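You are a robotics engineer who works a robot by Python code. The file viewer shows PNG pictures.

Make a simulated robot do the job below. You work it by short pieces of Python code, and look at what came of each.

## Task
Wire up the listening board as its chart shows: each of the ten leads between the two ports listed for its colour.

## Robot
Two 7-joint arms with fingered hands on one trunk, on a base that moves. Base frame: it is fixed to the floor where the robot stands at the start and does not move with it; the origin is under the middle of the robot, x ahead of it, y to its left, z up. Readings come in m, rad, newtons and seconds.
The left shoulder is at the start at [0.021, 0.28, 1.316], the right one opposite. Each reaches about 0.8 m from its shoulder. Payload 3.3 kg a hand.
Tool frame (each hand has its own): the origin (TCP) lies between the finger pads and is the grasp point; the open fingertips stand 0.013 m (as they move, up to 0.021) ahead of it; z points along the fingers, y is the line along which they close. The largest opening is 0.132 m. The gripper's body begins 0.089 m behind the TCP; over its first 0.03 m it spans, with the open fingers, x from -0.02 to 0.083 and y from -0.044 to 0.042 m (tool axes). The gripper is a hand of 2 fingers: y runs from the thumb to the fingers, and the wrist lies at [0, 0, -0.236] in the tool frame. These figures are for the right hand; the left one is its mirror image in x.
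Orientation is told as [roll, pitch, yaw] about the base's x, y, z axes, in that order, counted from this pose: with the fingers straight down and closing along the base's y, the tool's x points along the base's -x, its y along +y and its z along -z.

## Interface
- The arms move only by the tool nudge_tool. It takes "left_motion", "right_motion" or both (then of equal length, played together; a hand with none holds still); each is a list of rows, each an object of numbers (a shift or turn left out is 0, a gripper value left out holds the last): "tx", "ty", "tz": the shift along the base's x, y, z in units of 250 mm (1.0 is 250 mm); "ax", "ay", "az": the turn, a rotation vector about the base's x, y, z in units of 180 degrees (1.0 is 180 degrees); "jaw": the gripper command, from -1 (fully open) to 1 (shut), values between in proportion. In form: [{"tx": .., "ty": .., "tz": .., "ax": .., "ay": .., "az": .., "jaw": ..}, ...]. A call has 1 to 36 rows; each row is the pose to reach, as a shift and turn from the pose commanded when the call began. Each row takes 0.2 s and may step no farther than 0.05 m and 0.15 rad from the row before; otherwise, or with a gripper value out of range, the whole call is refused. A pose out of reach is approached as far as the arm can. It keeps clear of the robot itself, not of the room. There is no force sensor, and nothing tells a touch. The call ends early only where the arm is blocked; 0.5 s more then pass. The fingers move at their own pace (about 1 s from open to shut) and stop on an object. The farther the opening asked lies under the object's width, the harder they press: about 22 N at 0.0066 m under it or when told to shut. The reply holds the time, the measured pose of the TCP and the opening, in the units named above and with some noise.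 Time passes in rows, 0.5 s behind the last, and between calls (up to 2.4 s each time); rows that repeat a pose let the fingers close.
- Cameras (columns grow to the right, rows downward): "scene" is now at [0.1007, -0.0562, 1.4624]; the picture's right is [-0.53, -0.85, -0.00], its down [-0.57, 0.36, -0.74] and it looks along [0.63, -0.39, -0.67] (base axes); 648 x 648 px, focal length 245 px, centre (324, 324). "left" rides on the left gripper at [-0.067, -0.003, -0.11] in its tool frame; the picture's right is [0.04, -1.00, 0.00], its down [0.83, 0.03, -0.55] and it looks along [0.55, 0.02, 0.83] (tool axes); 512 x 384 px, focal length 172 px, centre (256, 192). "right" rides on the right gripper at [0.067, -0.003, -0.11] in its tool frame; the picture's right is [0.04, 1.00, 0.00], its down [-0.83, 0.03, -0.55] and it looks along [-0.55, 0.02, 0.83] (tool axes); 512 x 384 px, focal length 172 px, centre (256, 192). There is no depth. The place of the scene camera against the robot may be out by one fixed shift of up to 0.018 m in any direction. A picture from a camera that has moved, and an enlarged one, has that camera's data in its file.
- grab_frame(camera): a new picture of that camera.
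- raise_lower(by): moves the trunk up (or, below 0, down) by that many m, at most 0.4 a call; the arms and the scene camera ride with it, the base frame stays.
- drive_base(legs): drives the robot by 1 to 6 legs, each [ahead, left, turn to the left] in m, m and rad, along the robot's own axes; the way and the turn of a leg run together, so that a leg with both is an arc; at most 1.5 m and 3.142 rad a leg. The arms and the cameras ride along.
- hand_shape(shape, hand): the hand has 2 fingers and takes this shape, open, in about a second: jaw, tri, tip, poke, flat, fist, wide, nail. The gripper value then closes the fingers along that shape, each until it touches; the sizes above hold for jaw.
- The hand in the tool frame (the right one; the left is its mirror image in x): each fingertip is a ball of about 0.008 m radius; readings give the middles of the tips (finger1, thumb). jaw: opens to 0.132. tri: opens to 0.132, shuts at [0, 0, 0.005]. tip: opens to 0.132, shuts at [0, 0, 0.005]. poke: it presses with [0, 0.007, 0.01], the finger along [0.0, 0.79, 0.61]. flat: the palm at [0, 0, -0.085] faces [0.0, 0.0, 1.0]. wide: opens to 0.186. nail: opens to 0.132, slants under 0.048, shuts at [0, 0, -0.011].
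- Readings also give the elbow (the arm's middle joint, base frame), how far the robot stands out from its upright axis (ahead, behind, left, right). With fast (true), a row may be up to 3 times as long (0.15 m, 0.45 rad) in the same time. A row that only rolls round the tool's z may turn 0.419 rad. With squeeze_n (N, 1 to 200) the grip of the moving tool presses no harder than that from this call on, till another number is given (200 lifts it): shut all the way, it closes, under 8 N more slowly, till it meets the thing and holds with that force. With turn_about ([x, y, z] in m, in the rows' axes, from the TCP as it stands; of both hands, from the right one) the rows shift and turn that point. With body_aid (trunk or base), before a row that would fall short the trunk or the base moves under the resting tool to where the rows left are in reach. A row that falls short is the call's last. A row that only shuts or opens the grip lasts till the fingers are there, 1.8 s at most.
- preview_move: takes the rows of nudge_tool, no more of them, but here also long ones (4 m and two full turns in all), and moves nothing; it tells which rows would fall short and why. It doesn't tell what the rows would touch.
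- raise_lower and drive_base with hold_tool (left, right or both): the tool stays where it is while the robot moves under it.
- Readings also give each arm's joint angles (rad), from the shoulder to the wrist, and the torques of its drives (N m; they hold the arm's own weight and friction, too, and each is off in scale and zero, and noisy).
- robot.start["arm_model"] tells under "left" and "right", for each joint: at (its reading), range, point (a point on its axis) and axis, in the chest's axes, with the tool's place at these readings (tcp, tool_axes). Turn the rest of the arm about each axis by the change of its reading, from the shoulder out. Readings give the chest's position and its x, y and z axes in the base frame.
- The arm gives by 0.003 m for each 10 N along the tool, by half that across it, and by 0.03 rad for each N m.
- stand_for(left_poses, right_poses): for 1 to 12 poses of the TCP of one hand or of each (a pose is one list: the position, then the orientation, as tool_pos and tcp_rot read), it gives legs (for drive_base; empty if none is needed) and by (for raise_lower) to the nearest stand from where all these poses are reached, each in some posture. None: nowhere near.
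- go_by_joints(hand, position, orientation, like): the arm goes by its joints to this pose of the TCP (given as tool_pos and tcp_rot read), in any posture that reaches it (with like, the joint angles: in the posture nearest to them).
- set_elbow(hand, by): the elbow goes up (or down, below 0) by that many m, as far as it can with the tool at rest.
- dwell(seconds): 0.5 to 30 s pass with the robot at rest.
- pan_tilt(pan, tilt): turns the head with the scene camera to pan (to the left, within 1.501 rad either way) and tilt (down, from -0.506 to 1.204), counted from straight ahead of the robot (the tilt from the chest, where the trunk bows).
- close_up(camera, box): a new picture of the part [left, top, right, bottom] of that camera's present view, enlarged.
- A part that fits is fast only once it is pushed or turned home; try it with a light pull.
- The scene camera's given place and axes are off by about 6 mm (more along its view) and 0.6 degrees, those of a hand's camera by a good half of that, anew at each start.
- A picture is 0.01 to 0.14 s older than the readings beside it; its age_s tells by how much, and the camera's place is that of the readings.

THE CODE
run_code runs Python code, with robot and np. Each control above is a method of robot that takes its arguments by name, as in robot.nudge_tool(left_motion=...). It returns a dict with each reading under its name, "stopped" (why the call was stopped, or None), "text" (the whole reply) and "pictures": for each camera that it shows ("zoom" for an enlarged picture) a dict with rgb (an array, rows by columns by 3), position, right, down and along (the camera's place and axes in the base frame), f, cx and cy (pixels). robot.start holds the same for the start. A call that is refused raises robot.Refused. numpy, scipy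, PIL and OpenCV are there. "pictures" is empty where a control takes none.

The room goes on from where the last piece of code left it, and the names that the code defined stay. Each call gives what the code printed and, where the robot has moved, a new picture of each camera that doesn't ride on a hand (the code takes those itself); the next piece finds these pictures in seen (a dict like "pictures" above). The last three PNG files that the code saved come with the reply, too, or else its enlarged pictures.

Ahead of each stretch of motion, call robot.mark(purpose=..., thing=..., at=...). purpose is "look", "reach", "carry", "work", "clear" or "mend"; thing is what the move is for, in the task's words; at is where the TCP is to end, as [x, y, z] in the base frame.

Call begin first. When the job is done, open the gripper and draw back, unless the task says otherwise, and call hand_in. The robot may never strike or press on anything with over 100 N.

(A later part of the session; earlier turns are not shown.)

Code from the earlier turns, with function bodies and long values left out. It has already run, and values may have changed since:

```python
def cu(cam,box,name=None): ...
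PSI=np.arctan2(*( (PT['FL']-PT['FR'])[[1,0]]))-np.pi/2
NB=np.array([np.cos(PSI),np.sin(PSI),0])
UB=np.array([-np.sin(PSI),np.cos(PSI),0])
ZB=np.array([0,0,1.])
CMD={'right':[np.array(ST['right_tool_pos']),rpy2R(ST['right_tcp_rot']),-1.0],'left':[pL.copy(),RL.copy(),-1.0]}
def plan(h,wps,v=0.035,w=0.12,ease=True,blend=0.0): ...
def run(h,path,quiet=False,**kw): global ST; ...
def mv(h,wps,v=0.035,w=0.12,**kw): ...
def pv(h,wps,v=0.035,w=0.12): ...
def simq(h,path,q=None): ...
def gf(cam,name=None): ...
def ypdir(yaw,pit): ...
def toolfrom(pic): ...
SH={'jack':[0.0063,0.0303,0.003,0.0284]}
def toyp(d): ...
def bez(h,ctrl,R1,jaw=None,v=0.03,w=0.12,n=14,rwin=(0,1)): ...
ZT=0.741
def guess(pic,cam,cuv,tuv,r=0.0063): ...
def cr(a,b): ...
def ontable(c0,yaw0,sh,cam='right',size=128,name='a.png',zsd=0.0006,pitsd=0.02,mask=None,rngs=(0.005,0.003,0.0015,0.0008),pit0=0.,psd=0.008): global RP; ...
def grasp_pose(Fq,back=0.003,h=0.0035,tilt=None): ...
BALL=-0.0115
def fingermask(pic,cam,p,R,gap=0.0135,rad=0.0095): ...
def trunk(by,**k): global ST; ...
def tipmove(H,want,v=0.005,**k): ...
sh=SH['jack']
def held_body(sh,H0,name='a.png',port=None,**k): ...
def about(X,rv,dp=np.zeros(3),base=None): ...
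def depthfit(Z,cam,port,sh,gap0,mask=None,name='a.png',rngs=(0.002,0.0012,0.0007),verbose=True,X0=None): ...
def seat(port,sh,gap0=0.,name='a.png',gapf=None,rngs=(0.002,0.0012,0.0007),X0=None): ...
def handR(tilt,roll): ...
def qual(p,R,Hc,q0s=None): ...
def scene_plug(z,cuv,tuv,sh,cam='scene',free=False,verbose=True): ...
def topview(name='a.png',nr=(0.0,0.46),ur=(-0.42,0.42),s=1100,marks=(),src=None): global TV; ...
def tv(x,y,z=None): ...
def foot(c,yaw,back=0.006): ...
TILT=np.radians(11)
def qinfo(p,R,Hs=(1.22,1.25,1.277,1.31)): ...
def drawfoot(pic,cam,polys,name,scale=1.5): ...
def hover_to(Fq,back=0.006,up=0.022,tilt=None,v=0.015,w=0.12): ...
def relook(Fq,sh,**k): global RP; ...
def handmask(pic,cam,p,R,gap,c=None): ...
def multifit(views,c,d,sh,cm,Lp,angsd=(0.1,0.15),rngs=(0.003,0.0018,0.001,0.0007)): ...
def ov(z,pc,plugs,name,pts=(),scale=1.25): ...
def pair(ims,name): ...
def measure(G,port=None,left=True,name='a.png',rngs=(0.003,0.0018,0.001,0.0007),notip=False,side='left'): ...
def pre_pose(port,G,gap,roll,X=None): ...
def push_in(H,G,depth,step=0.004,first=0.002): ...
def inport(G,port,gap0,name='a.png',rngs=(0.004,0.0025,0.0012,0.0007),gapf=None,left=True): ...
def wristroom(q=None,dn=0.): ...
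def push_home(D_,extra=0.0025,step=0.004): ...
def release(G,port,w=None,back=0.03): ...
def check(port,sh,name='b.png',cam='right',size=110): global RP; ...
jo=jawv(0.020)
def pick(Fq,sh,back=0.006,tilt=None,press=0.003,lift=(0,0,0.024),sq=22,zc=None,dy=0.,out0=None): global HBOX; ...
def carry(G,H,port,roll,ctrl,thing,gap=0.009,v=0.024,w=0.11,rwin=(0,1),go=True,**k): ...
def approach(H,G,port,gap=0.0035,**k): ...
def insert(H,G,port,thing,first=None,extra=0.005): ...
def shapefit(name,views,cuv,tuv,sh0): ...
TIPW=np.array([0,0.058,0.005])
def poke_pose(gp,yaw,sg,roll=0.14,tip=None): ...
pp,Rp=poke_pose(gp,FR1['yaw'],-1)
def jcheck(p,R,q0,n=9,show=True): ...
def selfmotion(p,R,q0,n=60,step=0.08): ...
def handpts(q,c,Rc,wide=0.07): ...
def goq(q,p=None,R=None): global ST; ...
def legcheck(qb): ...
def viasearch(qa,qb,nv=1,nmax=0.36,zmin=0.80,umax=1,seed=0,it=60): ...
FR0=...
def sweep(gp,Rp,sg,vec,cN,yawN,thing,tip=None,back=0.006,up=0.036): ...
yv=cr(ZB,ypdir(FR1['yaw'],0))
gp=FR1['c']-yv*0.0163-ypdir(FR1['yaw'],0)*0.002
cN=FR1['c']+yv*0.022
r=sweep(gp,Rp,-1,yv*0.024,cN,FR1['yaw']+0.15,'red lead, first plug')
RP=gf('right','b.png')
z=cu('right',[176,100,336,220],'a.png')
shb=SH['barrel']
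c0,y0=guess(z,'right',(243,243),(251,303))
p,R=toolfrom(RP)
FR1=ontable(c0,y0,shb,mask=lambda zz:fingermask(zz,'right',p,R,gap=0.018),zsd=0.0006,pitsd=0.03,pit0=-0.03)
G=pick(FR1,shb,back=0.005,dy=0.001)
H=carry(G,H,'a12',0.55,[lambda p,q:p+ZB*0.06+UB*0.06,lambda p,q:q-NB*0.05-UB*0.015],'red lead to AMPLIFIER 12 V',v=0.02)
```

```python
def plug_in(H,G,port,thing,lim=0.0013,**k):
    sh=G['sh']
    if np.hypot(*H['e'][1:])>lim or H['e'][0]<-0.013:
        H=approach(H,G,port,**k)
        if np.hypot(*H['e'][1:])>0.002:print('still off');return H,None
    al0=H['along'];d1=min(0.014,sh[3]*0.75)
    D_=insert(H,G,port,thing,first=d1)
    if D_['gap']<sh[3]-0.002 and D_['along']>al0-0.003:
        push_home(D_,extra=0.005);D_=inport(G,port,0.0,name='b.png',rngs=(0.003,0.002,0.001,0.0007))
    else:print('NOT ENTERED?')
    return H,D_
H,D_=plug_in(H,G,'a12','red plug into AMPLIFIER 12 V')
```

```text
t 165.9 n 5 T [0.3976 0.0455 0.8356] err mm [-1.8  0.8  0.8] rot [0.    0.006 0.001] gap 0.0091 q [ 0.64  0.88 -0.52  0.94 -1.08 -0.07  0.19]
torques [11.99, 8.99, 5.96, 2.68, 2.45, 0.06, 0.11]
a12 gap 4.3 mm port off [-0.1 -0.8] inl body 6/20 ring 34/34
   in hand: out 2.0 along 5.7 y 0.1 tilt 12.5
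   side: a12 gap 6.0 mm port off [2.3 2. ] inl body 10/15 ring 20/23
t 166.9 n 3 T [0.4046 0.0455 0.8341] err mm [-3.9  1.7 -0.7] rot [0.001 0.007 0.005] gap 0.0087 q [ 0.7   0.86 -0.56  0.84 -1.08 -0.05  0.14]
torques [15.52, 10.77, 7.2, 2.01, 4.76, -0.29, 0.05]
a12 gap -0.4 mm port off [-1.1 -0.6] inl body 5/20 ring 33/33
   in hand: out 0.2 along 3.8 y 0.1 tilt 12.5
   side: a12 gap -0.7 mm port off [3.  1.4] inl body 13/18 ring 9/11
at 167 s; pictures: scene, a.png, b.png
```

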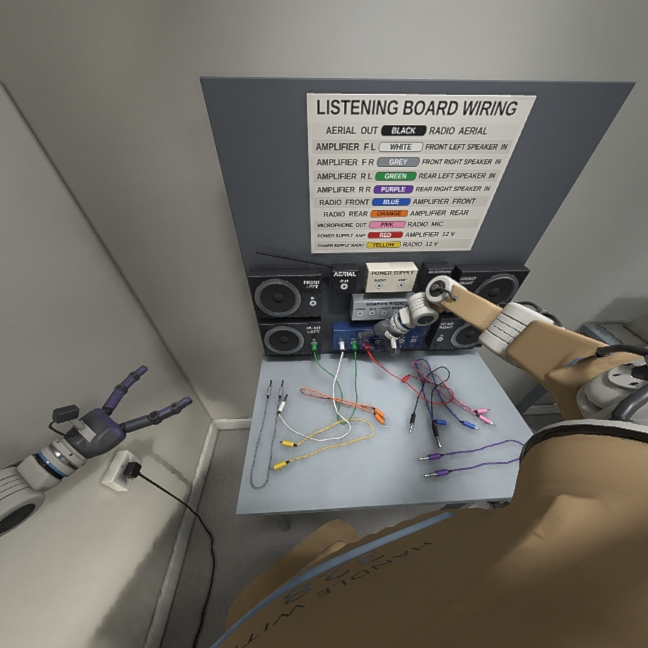

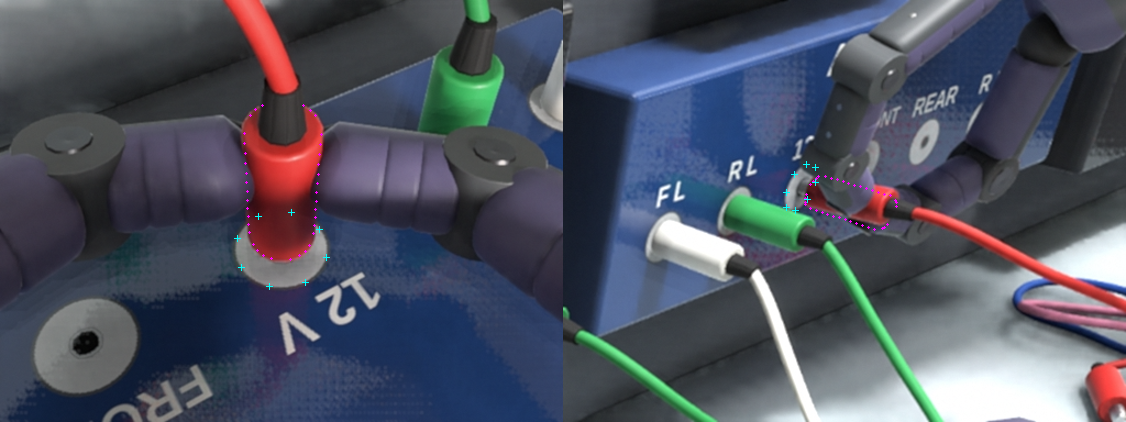

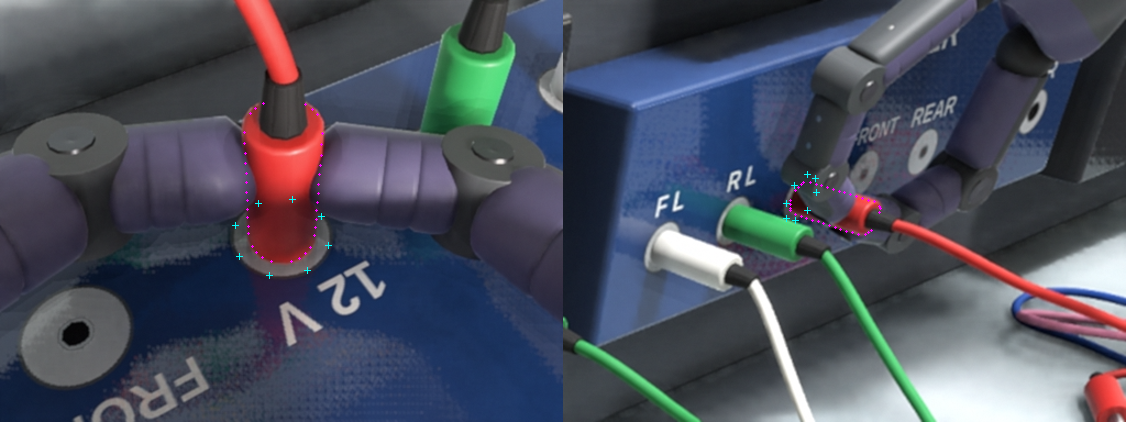

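```python
release(G,'a12')
topview(nr=(0.0,0.44),ur=(-0.42,0.12),s=1700);
```

```text
t 169.6 n 8 T [0.3522 0.0258 0.8671] err mm [-0.2 -0.7  0.6] rot [ 0.003  0.002 -0.002] gap 0.02 q [ 0.34  1.06 -0.32  1.4  -1.07 -0.08  0.44]
a12 gap -0.1 mm port off [-0. -0.] inl body 13/38 ring 34/34
at 170 s; pictures: scene, b.png, a.png
```

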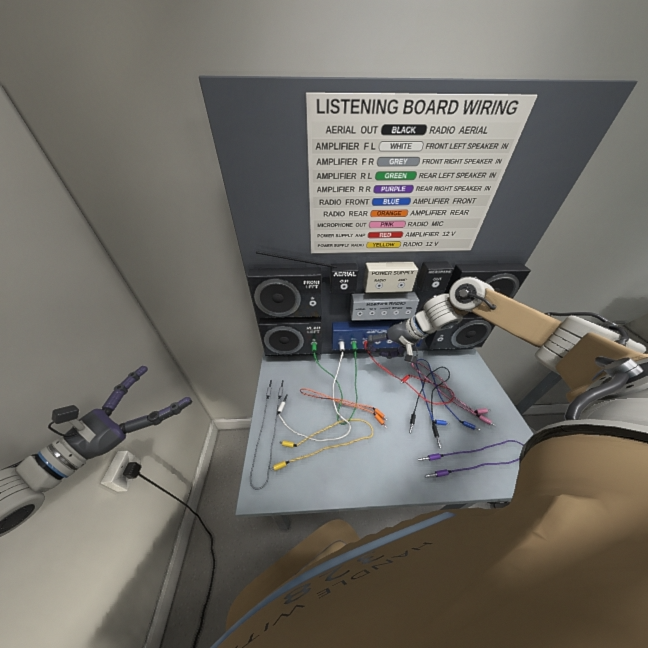

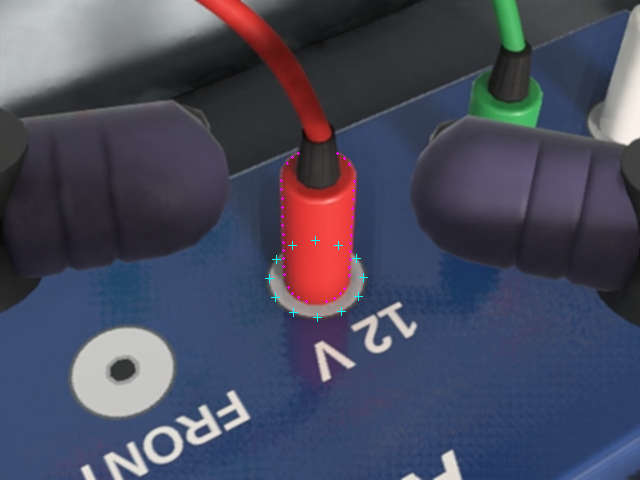

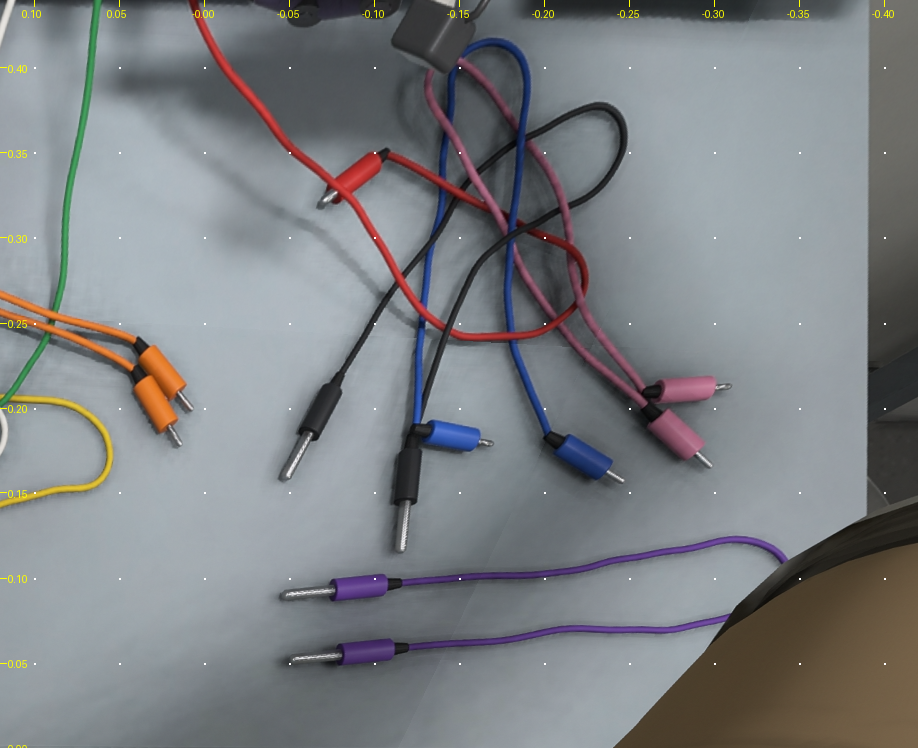

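```python
def tv_plug(cxy,txy,sh,cam='scene'):
    c=tv(*cxy);t=tv(*txy);yaw=toyp((t-c)/np.linalg.norm(t-c))[0]
    return ontable(c,yaw,sh,cam=cam,size=70,name=None,zsd=0.0003,rngs=(0.003,0.0015,0.001),psd=0.003)
shr=SH['rca'];FB1=tv_plug((585,457),(623,481),shr)
def goto_plan(Fq,ctrl,back=0.006,up=0.024,tilt=None,jaw=None,rwin=(0,1),turn=None):
    tcp,Rg=grasp_pose(Fq,back=back,h=0.0015,tilt=tilt);hov=tcp-Rg[:,2]*up;p0=CMD['right'][0]
    wps=bez('right',[f(p0,hov) for f in ctrl]+[hov],Rg,jaw=jo if jaw is None else jaw,rwin=rwin);return wps,tcp,Rg
wps,tcp,Rg=goto_plan(FB1,[lambda p,q:p-NB*0.08-UB*0.03,lambda p,q:q+ZB*0.08])
print(pv('right',wps+[(tcp,Rg)]));qs=simq('right',plan('right',wps+[(tcp,Rg)]));print(np.round(qs[-1][0],2),max(e for q,e in qs))
drawfoot(FB1['z'],'scene',[foot(FB1['c'],FB1['yaw'])],'a.png',1.0)
```

```text
plug T [ 0.1705 -0.2219  0.7474] yaw-board -2.114 pit -0.024 inl 43 49 53
every row is in reach
right fingertips at the last pose, as now bent (base frame): [[0.403, -0.615, 0.748], [0.382, -0.585, 0.748]]
[ 0.09  1.23 -0.73  1.37 -1.04 -0.33  2.53] 5.36257535360141e-16
at 170 s; pictures: scene, a.png
```

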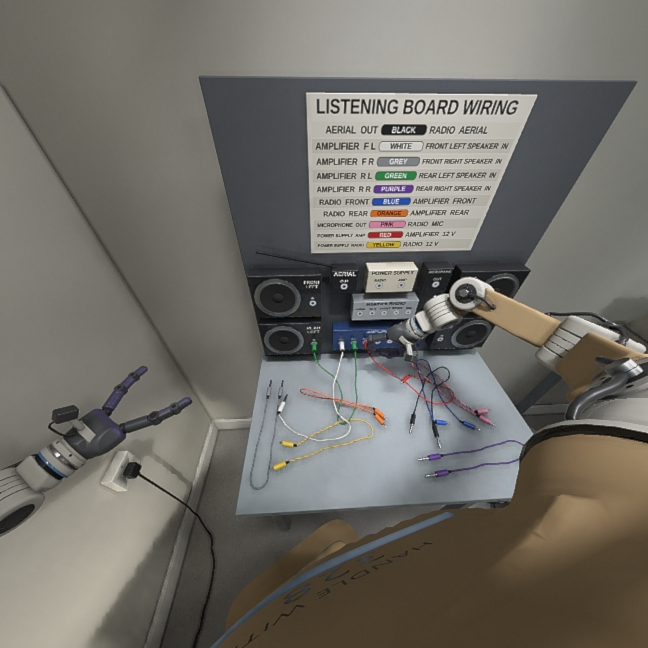

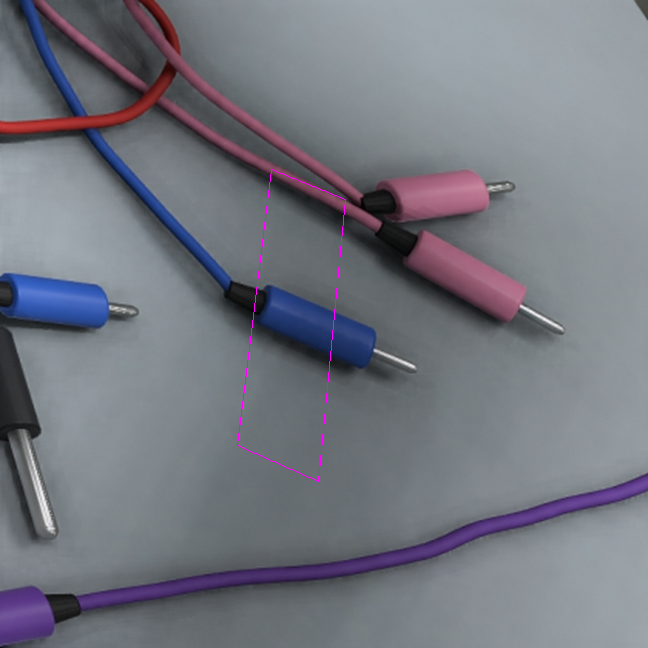

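```python
robot.mark(purpose='reach',thing='blue lead, first plug',at=tcp.tolist())
r=mv('right',wps,v=0.035,w=0.135)
FB1=relook(FB1,shr)
if FB1['inl']>=30:
    G=pick(FB1,shr,dy=-0.001);H=measure(G,left=False,name='b.png')
```

```text
t 173.3 n 17 T [ 0.1748 -0.2158  0.7588] err mm [-0.5 -0.9 -2.3] rot [0.003 0.004 0.004] gap 0.02 q [-0.18  1.14 -0.19  1.44 -1.29 -0.49  2.47]
plug T [ 0.172  -0.2206  0.7476] yaw-board -2.114 pit -0.012 inl 46 52 53
t 175.7 n 8 T [ 0.1746 -0.2182  0.7357] err mm [ 0.4 -0.3 -1.3] rot [0.004 0.002 0.005] gap 0.01 q [-0.14  1.09 -0.23  1.34 -1.22 -0.51  2.37]
t 176.9 n 4 T [ 0.1738 -0.2176  0.7608] err mm [-0.1  0.5 -0.2] rot [0.004 0.002 0.005] gap 0.0084 q [-0.19  1.15 -0.18  1.44 -1.28 -0.48  2.46]
out 1.1 along 6.9 y -0.1 tilt 12.3 yaw -0.3 inl ['30/38'] offs []
at 177 s; pictures: scene, a.png, c.png, b.png
```

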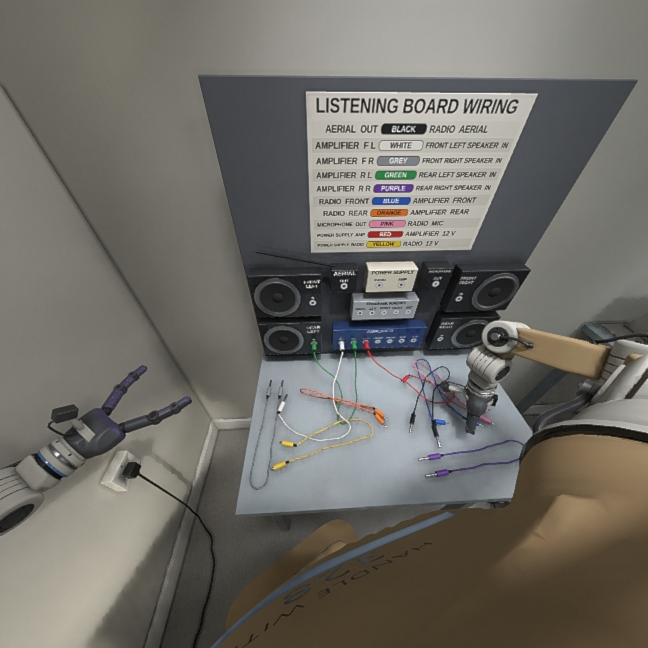

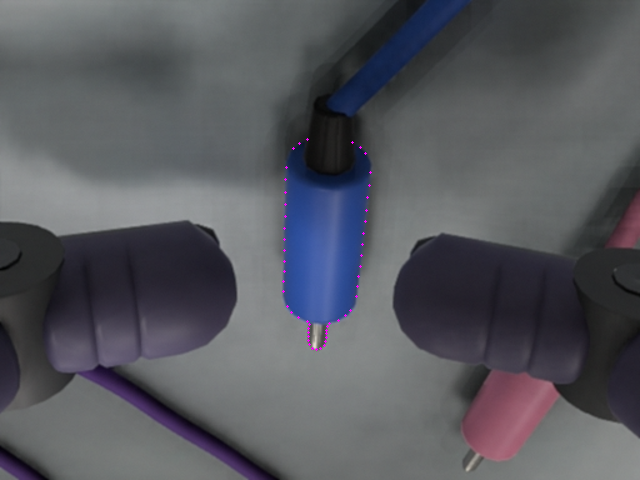

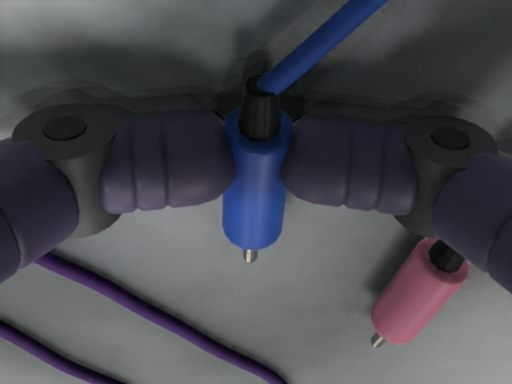

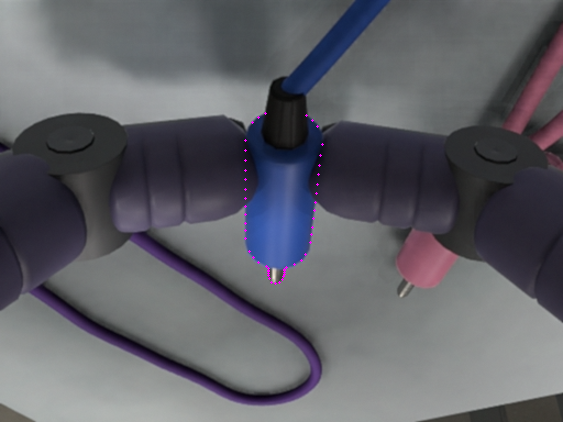

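```python
H=carry(G,H,'aFRONT',0.55,[lambda p,q:p+ZB*0.10+UB*0.03,lambda p,q:q-NB*0.06-UB*0.02+ZB*0.035],'blue lead to AMPLIFIER FRONT',v=0.024,w=0.12)
```

```text
every row is in reach
t 181.3 n 19 T [0.3788 0.0052 0.8336] err mm [ 1.2 -1.1 -0.4] rot [ 0.002 -0.002  0.001] gap 0.008 q [ 0.51  1.01 -0.53  1.07 -1.03  0.05  0.22]
wrist room at home [18. 38.]
out 2.8 along 7.9 y 0.0 tilt 9.3 yaw -0.4 inl ['28/28', '25/40'] offs [ 0.4 -0.3]
   ring 37 [-1.6  1. ] ringL 43 [2.  2.2] dir [-0.03   0.043] tip [-5.9 -0.2 -0.4]
at 182 s; pictures: scene, a.png
```

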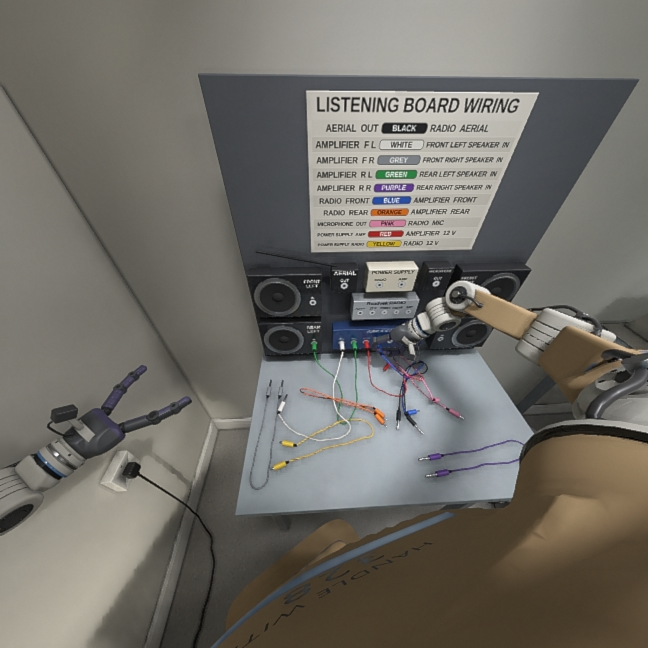

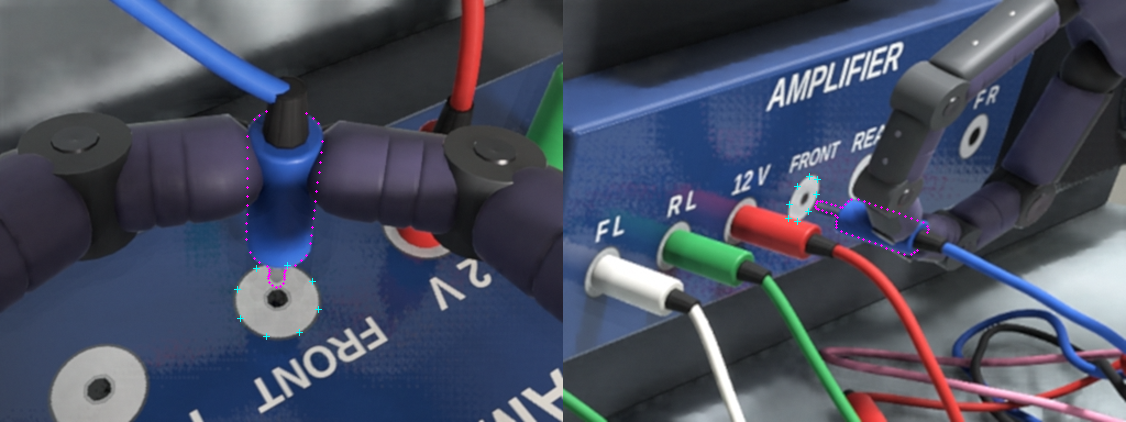

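```python
import inspect
H=measure(G,'aFRONT')
```

```text
out 2.7 along 7.8 y 0.3 tilt 10.3 yaw -0.2 inl ['27/29', '32/38'] offs [ 0.4 -0.5]
   ring 37 [-1.4  0.9] ringL 44 [2.  2.3] dir [-0.021  0.03 ] tip [-5.9  0.  -0.7]
at 184 s; pictures: a.png
```

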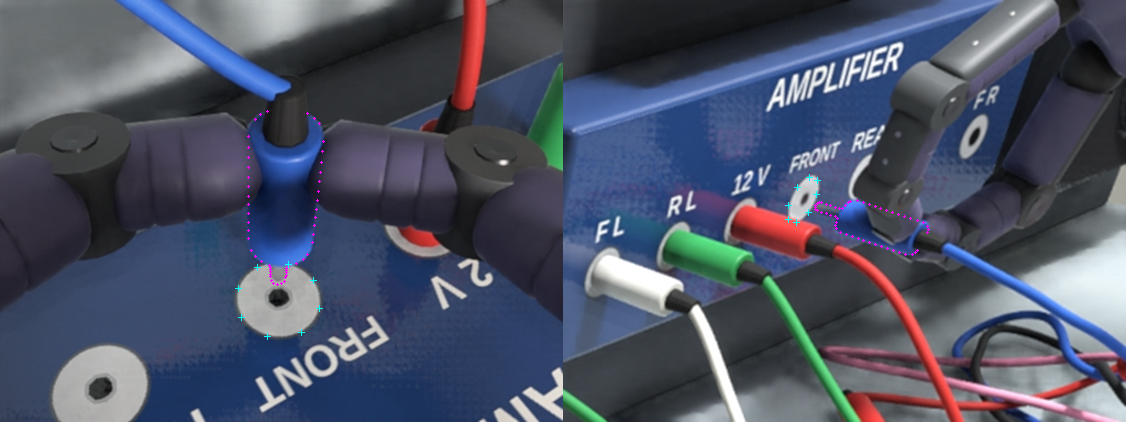

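```python
H,D_=plug_in(H,G,'aFRONT','blue plug into AMPLIFIER FRONT')
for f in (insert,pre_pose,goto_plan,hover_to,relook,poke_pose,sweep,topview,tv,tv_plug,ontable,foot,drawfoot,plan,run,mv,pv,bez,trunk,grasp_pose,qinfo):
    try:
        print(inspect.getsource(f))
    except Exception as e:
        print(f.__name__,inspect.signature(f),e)
```

```text
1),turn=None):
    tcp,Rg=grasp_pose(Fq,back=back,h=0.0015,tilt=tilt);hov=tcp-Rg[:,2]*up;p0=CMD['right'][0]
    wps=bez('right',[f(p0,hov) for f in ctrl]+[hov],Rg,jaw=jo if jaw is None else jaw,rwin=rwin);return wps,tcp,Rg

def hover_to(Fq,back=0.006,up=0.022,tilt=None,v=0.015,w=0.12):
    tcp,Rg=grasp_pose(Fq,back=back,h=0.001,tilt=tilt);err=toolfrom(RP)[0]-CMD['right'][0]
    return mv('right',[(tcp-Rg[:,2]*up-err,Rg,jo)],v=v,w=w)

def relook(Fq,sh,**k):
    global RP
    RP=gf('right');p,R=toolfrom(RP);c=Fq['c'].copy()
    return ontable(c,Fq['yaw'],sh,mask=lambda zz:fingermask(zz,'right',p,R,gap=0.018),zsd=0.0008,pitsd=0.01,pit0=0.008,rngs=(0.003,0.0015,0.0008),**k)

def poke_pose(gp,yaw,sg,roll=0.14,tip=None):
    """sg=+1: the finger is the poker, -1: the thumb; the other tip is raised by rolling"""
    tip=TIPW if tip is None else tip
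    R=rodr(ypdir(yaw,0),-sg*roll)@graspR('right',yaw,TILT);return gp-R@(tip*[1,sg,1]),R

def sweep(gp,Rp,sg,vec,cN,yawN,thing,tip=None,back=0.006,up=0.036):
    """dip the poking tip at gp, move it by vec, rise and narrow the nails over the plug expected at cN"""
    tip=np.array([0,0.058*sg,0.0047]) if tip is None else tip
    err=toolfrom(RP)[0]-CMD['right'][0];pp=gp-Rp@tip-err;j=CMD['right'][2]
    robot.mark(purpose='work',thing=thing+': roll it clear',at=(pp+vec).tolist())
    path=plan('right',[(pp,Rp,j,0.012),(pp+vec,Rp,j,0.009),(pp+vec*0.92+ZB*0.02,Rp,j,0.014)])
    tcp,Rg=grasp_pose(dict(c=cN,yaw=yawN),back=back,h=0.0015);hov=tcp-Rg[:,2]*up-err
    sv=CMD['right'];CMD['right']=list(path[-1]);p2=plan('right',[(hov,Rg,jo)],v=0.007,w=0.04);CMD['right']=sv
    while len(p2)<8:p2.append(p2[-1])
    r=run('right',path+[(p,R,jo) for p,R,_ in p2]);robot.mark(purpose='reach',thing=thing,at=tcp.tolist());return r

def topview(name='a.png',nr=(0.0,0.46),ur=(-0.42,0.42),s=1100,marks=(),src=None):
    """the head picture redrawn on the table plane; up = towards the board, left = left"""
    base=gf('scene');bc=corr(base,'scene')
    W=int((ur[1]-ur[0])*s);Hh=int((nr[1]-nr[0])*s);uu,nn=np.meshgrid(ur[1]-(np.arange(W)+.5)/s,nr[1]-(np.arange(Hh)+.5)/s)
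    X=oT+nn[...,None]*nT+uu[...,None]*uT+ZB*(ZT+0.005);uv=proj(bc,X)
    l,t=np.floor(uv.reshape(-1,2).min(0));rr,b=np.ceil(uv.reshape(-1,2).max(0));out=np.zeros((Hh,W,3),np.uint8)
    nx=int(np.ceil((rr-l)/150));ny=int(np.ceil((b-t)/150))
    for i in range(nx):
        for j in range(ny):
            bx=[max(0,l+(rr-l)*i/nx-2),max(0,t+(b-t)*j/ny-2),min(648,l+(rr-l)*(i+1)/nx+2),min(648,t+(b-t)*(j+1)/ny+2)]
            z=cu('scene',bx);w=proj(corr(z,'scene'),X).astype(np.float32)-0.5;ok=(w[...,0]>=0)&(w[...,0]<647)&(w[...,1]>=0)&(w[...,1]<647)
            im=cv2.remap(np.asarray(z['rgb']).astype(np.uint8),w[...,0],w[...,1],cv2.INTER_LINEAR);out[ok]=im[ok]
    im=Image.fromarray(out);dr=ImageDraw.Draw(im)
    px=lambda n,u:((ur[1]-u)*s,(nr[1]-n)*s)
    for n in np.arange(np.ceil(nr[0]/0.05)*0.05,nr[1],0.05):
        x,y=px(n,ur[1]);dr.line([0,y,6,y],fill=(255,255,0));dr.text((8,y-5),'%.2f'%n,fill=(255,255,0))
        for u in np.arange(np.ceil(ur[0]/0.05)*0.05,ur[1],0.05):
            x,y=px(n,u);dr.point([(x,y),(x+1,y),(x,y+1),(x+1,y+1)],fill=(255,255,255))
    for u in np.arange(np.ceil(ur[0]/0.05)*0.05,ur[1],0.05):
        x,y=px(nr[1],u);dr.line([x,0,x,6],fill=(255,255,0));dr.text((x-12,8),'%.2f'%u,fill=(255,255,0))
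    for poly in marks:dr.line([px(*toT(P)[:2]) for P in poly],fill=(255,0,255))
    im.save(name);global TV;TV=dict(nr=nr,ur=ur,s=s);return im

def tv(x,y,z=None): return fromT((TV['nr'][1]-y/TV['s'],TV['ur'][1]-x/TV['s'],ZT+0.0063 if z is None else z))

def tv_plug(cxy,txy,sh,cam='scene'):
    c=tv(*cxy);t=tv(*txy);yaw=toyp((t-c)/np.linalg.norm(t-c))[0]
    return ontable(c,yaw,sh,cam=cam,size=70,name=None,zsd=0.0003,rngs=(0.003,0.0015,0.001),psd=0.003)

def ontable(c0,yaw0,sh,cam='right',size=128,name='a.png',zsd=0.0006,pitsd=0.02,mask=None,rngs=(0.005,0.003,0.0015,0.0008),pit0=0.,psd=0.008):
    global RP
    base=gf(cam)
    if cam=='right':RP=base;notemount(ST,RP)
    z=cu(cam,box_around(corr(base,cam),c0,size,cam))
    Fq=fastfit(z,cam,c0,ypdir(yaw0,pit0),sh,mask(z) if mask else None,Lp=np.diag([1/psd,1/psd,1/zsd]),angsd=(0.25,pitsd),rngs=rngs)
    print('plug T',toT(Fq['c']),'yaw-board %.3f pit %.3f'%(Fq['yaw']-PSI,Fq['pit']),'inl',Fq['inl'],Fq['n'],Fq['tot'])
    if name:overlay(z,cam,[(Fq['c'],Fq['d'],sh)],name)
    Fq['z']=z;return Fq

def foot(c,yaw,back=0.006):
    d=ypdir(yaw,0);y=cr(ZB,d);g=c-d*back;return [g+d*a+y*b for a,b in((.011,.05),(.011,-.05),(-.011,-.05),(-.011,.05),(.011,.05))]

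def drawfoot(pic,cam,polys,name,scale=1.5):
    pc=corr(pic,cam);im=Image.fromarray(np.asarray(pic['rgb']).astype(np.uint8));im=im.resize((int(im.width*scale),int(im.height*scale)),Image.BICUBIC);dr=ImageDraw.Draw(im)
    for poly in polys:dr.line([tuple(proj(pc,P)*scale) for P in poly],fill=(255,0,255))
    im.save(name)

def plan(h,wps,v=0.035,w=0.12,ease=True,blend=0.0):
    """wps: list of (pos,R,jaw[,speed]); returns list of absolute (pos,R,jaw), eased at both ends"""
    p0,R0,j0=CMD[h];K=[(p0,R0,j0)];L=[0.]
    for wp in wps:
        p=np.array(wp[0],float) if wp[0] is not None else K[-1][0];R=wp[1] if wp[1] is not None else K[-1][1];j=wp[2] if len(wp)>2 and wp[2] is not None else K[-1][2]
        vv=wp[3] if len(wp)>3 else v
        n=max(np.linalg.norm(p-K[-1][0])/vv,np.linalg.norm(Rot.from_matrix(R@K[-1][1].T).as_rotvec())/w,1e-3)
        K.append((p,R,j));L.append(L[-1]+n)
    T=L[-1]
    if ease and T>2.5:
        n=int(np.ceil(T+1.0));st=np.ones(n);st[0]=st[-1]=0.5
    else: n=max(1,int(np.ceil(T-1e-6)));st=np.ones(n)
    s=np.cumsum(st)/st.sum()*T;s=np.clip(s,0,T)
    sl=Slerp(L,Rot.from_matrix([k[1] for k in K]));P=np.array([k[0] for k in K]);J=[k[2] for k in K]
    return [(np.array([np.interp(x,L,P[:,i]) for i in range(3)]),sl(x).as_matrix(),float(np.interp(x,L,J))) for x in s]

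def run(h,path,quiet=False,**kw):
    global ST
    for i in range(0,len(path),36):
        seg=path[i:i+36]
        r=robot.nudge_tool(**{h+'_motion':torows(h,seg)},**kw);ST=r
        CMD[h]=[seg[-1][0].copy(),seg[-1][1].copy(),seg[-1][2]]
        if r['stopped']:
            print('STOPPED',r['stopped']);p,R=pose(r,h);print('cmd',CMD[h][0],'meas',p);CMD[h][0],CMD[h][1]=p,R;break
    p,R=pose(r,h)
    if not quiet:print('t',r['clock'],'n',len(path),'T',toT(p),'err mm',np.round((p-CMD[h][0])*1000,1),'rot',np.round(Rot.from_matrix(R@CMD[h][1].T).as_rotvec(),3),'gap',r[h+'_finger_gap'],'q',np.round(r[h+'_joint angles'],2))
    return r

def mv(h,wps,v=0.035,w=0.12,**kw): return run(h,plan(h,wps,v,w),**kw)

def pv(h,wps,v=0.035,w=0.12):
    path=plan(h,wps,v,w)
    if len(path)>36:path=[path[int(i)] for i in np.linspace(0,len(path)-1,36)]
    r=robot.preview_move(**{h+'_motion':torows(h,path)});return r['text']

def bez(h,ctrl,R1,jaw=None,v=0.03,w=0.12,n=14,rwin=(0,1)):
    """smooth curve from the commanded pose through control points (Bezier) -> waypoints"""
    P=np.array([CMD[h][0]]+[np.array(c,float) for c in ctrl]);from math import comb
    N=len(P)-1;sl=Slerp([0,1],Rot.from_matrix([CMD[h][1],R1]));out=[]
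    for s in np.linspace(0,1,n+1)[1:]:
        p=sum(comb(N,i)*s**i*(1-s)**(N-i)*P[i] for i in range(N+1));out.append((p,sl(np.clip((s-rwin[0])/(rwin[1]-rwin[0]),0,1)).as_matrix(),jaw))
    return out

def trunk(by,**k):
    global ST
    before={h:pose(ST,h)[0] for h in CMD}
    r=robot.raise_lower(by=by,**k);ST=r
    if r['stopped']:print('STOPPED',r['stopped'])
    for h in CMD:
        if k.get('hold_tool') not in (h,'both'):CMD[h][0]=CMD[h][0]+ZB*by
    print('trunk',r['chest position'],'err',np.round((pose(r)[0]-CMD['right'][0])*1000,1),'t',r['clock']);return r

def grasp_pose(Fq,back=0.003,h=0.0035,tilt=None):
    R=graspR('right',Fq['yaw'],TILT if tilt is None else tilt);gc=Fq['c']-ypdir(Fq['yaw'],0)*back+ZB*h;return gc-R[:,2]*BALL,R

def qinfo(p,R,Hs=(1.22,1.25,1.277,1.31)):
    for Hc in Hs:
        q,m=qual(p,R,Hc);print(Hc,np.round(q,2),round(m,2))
at 188 s; pictures: scene, a.png, b.png
```

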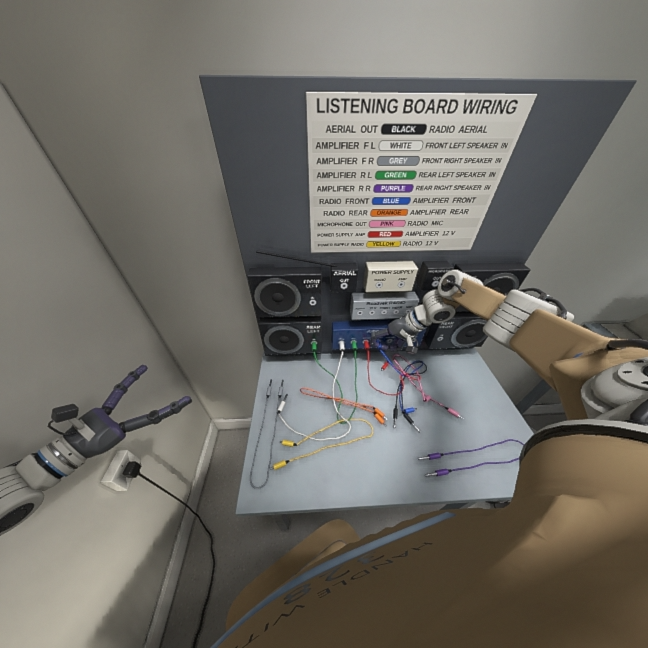

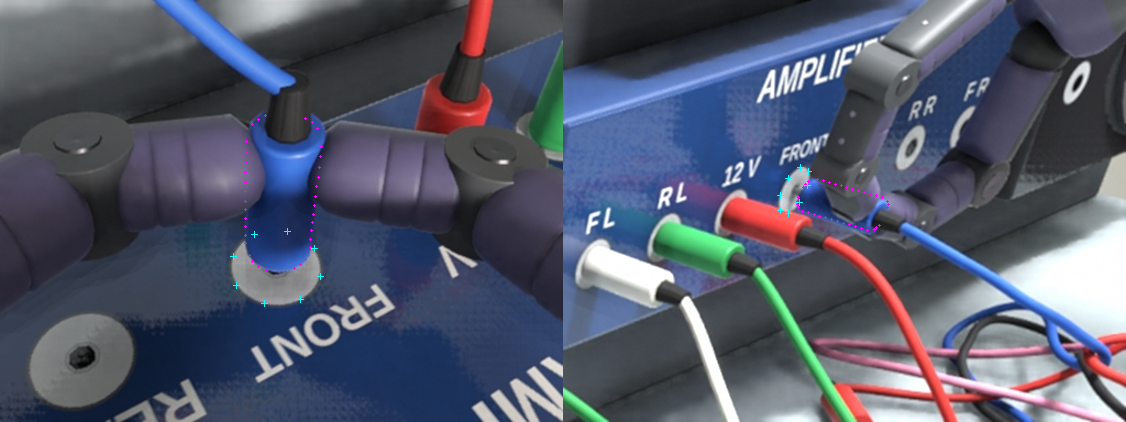

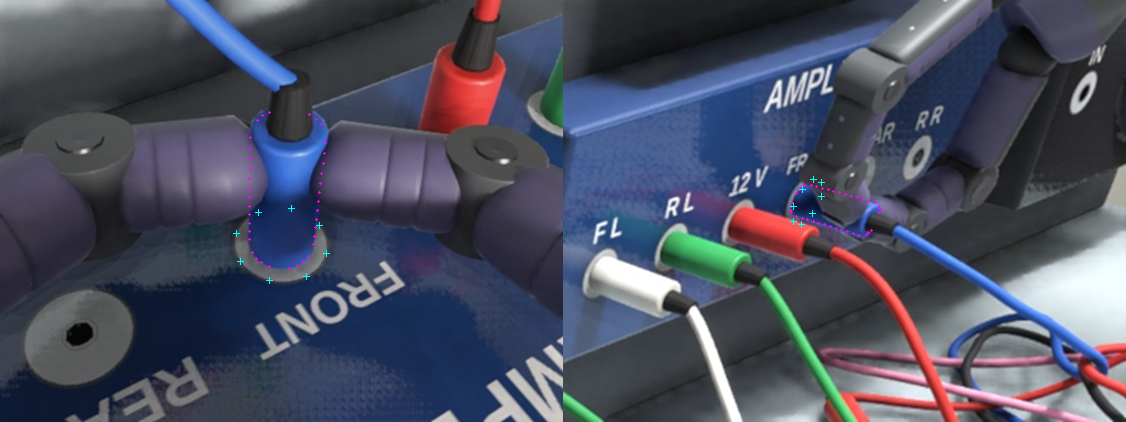

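```python
print({k:np.round(D_[k],4) for k in ('gap','gapL','along','out','tilt')})
if D_['gap']<0.0004:
    release(G,'aFRONT');topview('a.png')
```

```text
{'gap': np.float64(-0.0005), 'gapL': np.float64(-0.0031), 'along': np.float64(0.0077), 'out': np.float64(0.0024), 'tilt': np.float64(0.1721)}
t 190.7 n 8 T [ 0.3493 -0.0117  0.8662] err mm [ 1.7  2.1 -1.4] rot [ 0.002 -0.003 -0.001] gap 0.021 q [ 0.35  1.16 -0.4   1.31 -1.07  0.09  0.36]
aFRONT gap -0.6 mm port off [-1.1  0. ] inl body 14/38 ring 34/34
at 191 s; pictures: scene, b.png, a.png
```

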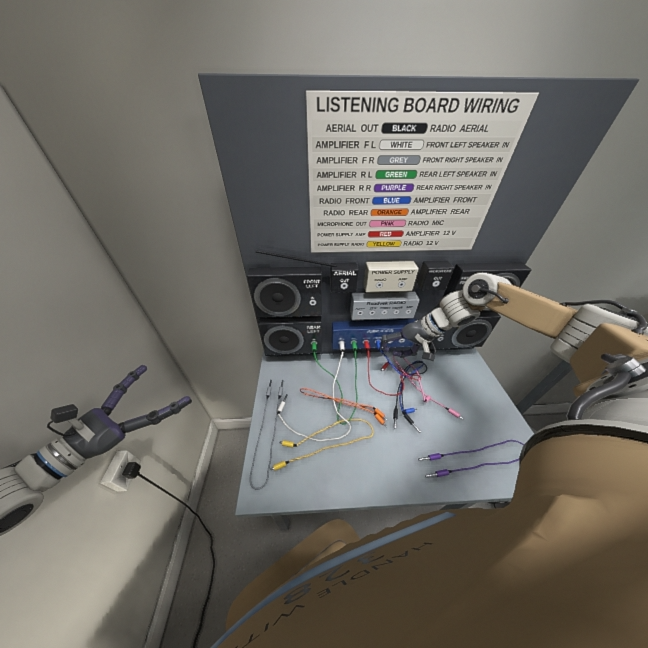

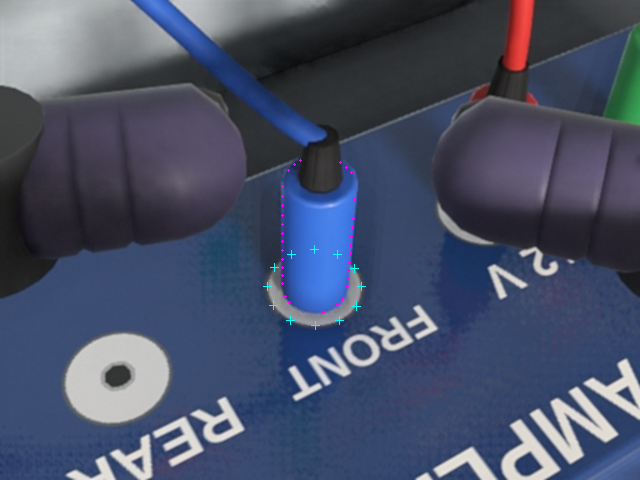

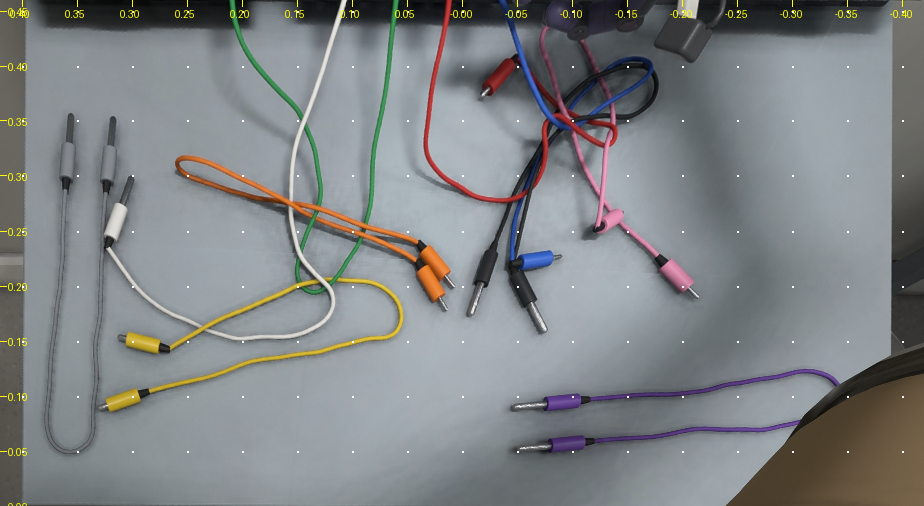

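```python
topview('a.png',nr=(0.12,0.34),ur=(-0.16,0.16),s=3000)
print(TIPW,BALL,TILT,SH)
```

```text
[0.    0.058 0.005] -0.0115 0.19198621771937624 {'jack': [0.0063, 0.0303, 0.003, 0.0284], 'barrel': [0.0062, 0.03, 0.0027, 0.009], 'rca': [0.0062, 0.03, 0.0016, 0.013]}
at 191 s; pictures: a.png
```

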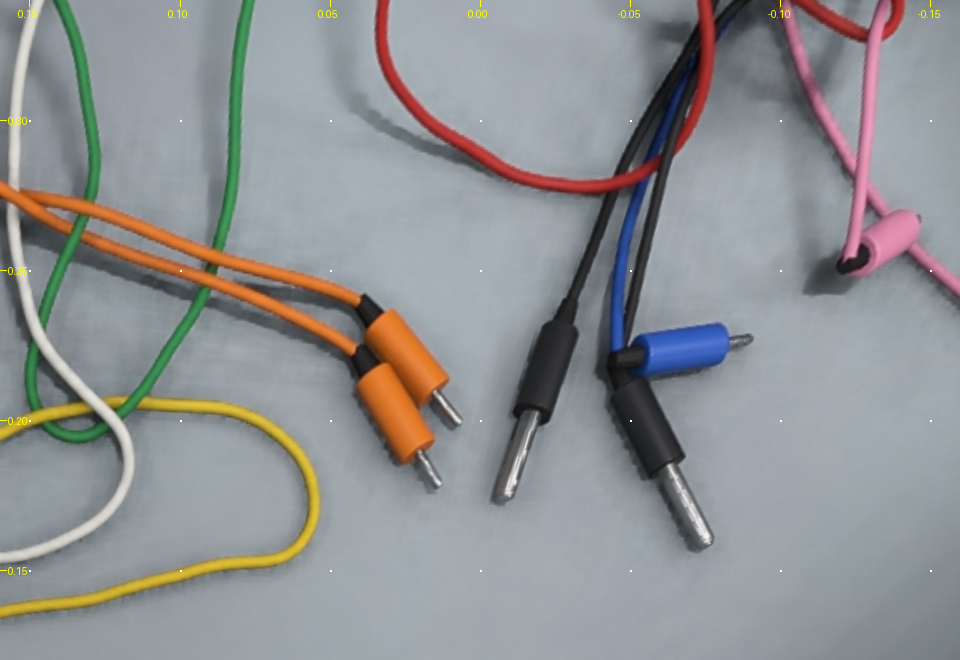

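```python
oA=tv_plug((403,355),(455,420),shr);oB=tv_plug((395,412),(435,485),shr)
kA=tv_plug((548,370),(503,498),sh);kB=tv_plug((645,425),(705,543),sh);b0=tv_plug((682,349),(750,340),shr)
for yb in np.arange(-3.2,3.3,0.4):
    tcp,Rg=grasp_pose(dict(c=oB['c'],yaw=PSI+yb),back=0.006,h=0.0015)
    s=''
    for Hc in (1.22,1.277):
        q,m=qual(tcp,Rg,Hc,q0s=([0.6,0.4,-0.5,1.3,-0.5,-0.8,0.2],[0.0,1.1,-0.3,1.6,-0.6,-0.2,0.4],[0.0,0.8,-0.3,1.4,1.5,-0.2,0.4],[0.0,0.8,-0.3,1.4,-2.0,-0.2,0.4]));s+=' %s %.2f'%(np.round(q,2),m)
    print('%.1f'%yb,s)
print([j['range'] for j in robot.start['arm_model']['right']['joints']] if 'joints' in robot.start['arm_model']['right'] else robot.start['arm_model']['right'])
```

```text
plug T [0.22   0.0249 0.7473] yaw-board -2.483 pit 0.016 inl 34 46 51
plug T [0.2014 0.0286 0.7474] yaw-board -2.603 pit 0.012 inl 41 48 51
plug T [ 0.2151 -0.0213  0.7473] yaw-board 2.790 pit 0.007 inl 26 45 51
plug T [ 0.1968 -0.0552  0.7473] yaw-board -2.678 pit 0.011 inl 26 36 51
plug T [ 0.2227 -0.0654  0.7473] yaw-board -1.395 pit -0.039 inl 36 46 53
-3.2  [ 1.16  0.92 -1.71  1.51 -1.16 -0.05 -2.02] 0.31 [ 1.04  0.82 -1.73  1.29 -1.03 -0.04 -2.13] 0.44
-2.8  [ 1.3  -0.29  1.95  1.5   1.19 -0.07 -1.05] 0.11 [ 0.16  0.04  0.38  1.42 -0.28 -1.78  1.63] 0.23
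-2.4  [ 0.13  0.07  0.24  1.67 -0.12 -1.97  1.2 ] 0.03 [ 0.13  0.13  0.05  1.45  0.34 -1.76  0.91] 0.24
-2.0  [ 0.08  0.16  0.04  1.72  0.1  -1.94  0.77] 0.06 [ 0.08  0.14  0.05  1.51  0.08 -1.73  0.79] 0.27
-1.6  [ 0.03  0.14  0.09  1.78 -0.12 -1.9   0.55] 0.11 [ 0.03  0.15  0.08  1.57 -0.23 -1.69  0.68] 0.32
-1.2  [-0.02  0.11  0.14  1.85 -0.3  -1.84  0.29] 0.17 [-0.02  0.16  0.1   1.63 -0.48 -1.63  0.51] 0.38
-0.8  [-0.08  0.07  0.21  1.91 -0.42 -1.77 -0.05] 0.24 [-0.07  0.18  0.14  1.68 -0.66 -1.55  0.28] 0.45
-0.4  [-0.11  0.    0.32  1.96 -0.52 -1.7  -0.47] 0.31 [-0.13  0.17  0.18  1.74 -0.64 -1.47 -0.16] 0.54
-0.0  [ 0.71  1.02 -1.25  1.93 -1.2  -0.72  1.21] 0.27 [ 0.36  0.9  -0.91  1.72 -1.03 -0.83  0.82] 0.44
0.4  [ 0.57  1.09 -1.09  1.94 -1.09 -0.67  0.66] 0.38 [ 0.32  0.97 -0.91  1.73 -0.91 -0.72  0.34] 0.56
0.8  [ 0.5   1.13 -1.02  1.91 -1.02 -0.56  0.16] 0.45 [ 0.33  1.01 -0.92  1.71 -0.86 -0.59 -0.09] 0.61
1.2  [ 0.53  1.15 -1.03  1.85 -1.   -0.43 -0.29] 0.46 [ 0.39  1.03 -0.97  1.65 -0.87 -0.45 -0.5 ] 0.60
1.6  [ 0.63  1.14 -1.11  1.77 -1.03 -0.31 -0.7 ] 0.43 [ 0.5   1.02 -1.07  1.56 -0.91 -0.33 -0.88] 0.55
2.0  [ 0.77  1.11 -1.24  1.68 -1.08 -0.2  -1.08] 0.38 [ 0.65  1.   -1.22  1.47 -0.97 -0.22 -1.25] 0.50
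2.4  [ 0.92  1.05 -1.4   1.6  -1.13 -0.13 -1.45] 0.34 [ 0.8   0.94 -1.4   1.38 -1.01 -0.13 -1.59] 0.45
2.8  [ 1.07  0.98 -1.58  1.53 -1.16 -0.07 -1.79] 0.31 [ 0.95  0.87 -1.59  1.31 -1.03 -0.07 -1.92] 0.43
3.2  [ 1.18  0.9  -1.74  1.5  -1.17 -0.05 -2.12] 0.30 [ 1.03  0.8  -1.71  1.27 -1.06 -0.06 -2.24] 0.40
{'at': [-0.25604, 2.559, 0.92607, 1.96018, -1.46014, 1.01124, 1.06971], 'range': [[-1.15192, 2.96706], [-0.40143, 2.56563], [-2.56563, 2.56563], [0.03491, 2.51327], [-1.46608, 1.46608], [-2.00713, 2.00713], [-3.00197, 3.00197]], 'point': [[0.017, -0.212, 0.0013], [0.017, -0.278, 0.0014], [0.0353, -0.326, 0.0721], [0.0976, -0.419, 0.2448], [0.2216, -0.2626, 0.2582], [0.2746, -0.2915, 0.2212], [0.2751, -0.2915, 0.1662]], 'axis': [[0.0, -1.0, 0.0017], [-0.968, 0.0004, 0.251], [0.2096, -0.5489, 0.8092], [-0.6906, 0.5027, 0.5199], [0.4567, -0.2543, 0.8525], [0.4811, 0.8766, 0.0038], [0.0102, -0.0013, -0.9999]], 'slides': [False, False, False, False, False, False, False], 'tcp': [0.277, -0.2918, -0.0151], 'tool_axes': [[-0.9999, 0.0009, -0.0102], [0.0009, 1.0, -0.0013], [0.0102, -0.0013, -0.9999]]}
at 191 s; pictures: 502_zoom.png, 504_zoom.png, 506_zoom.png
```

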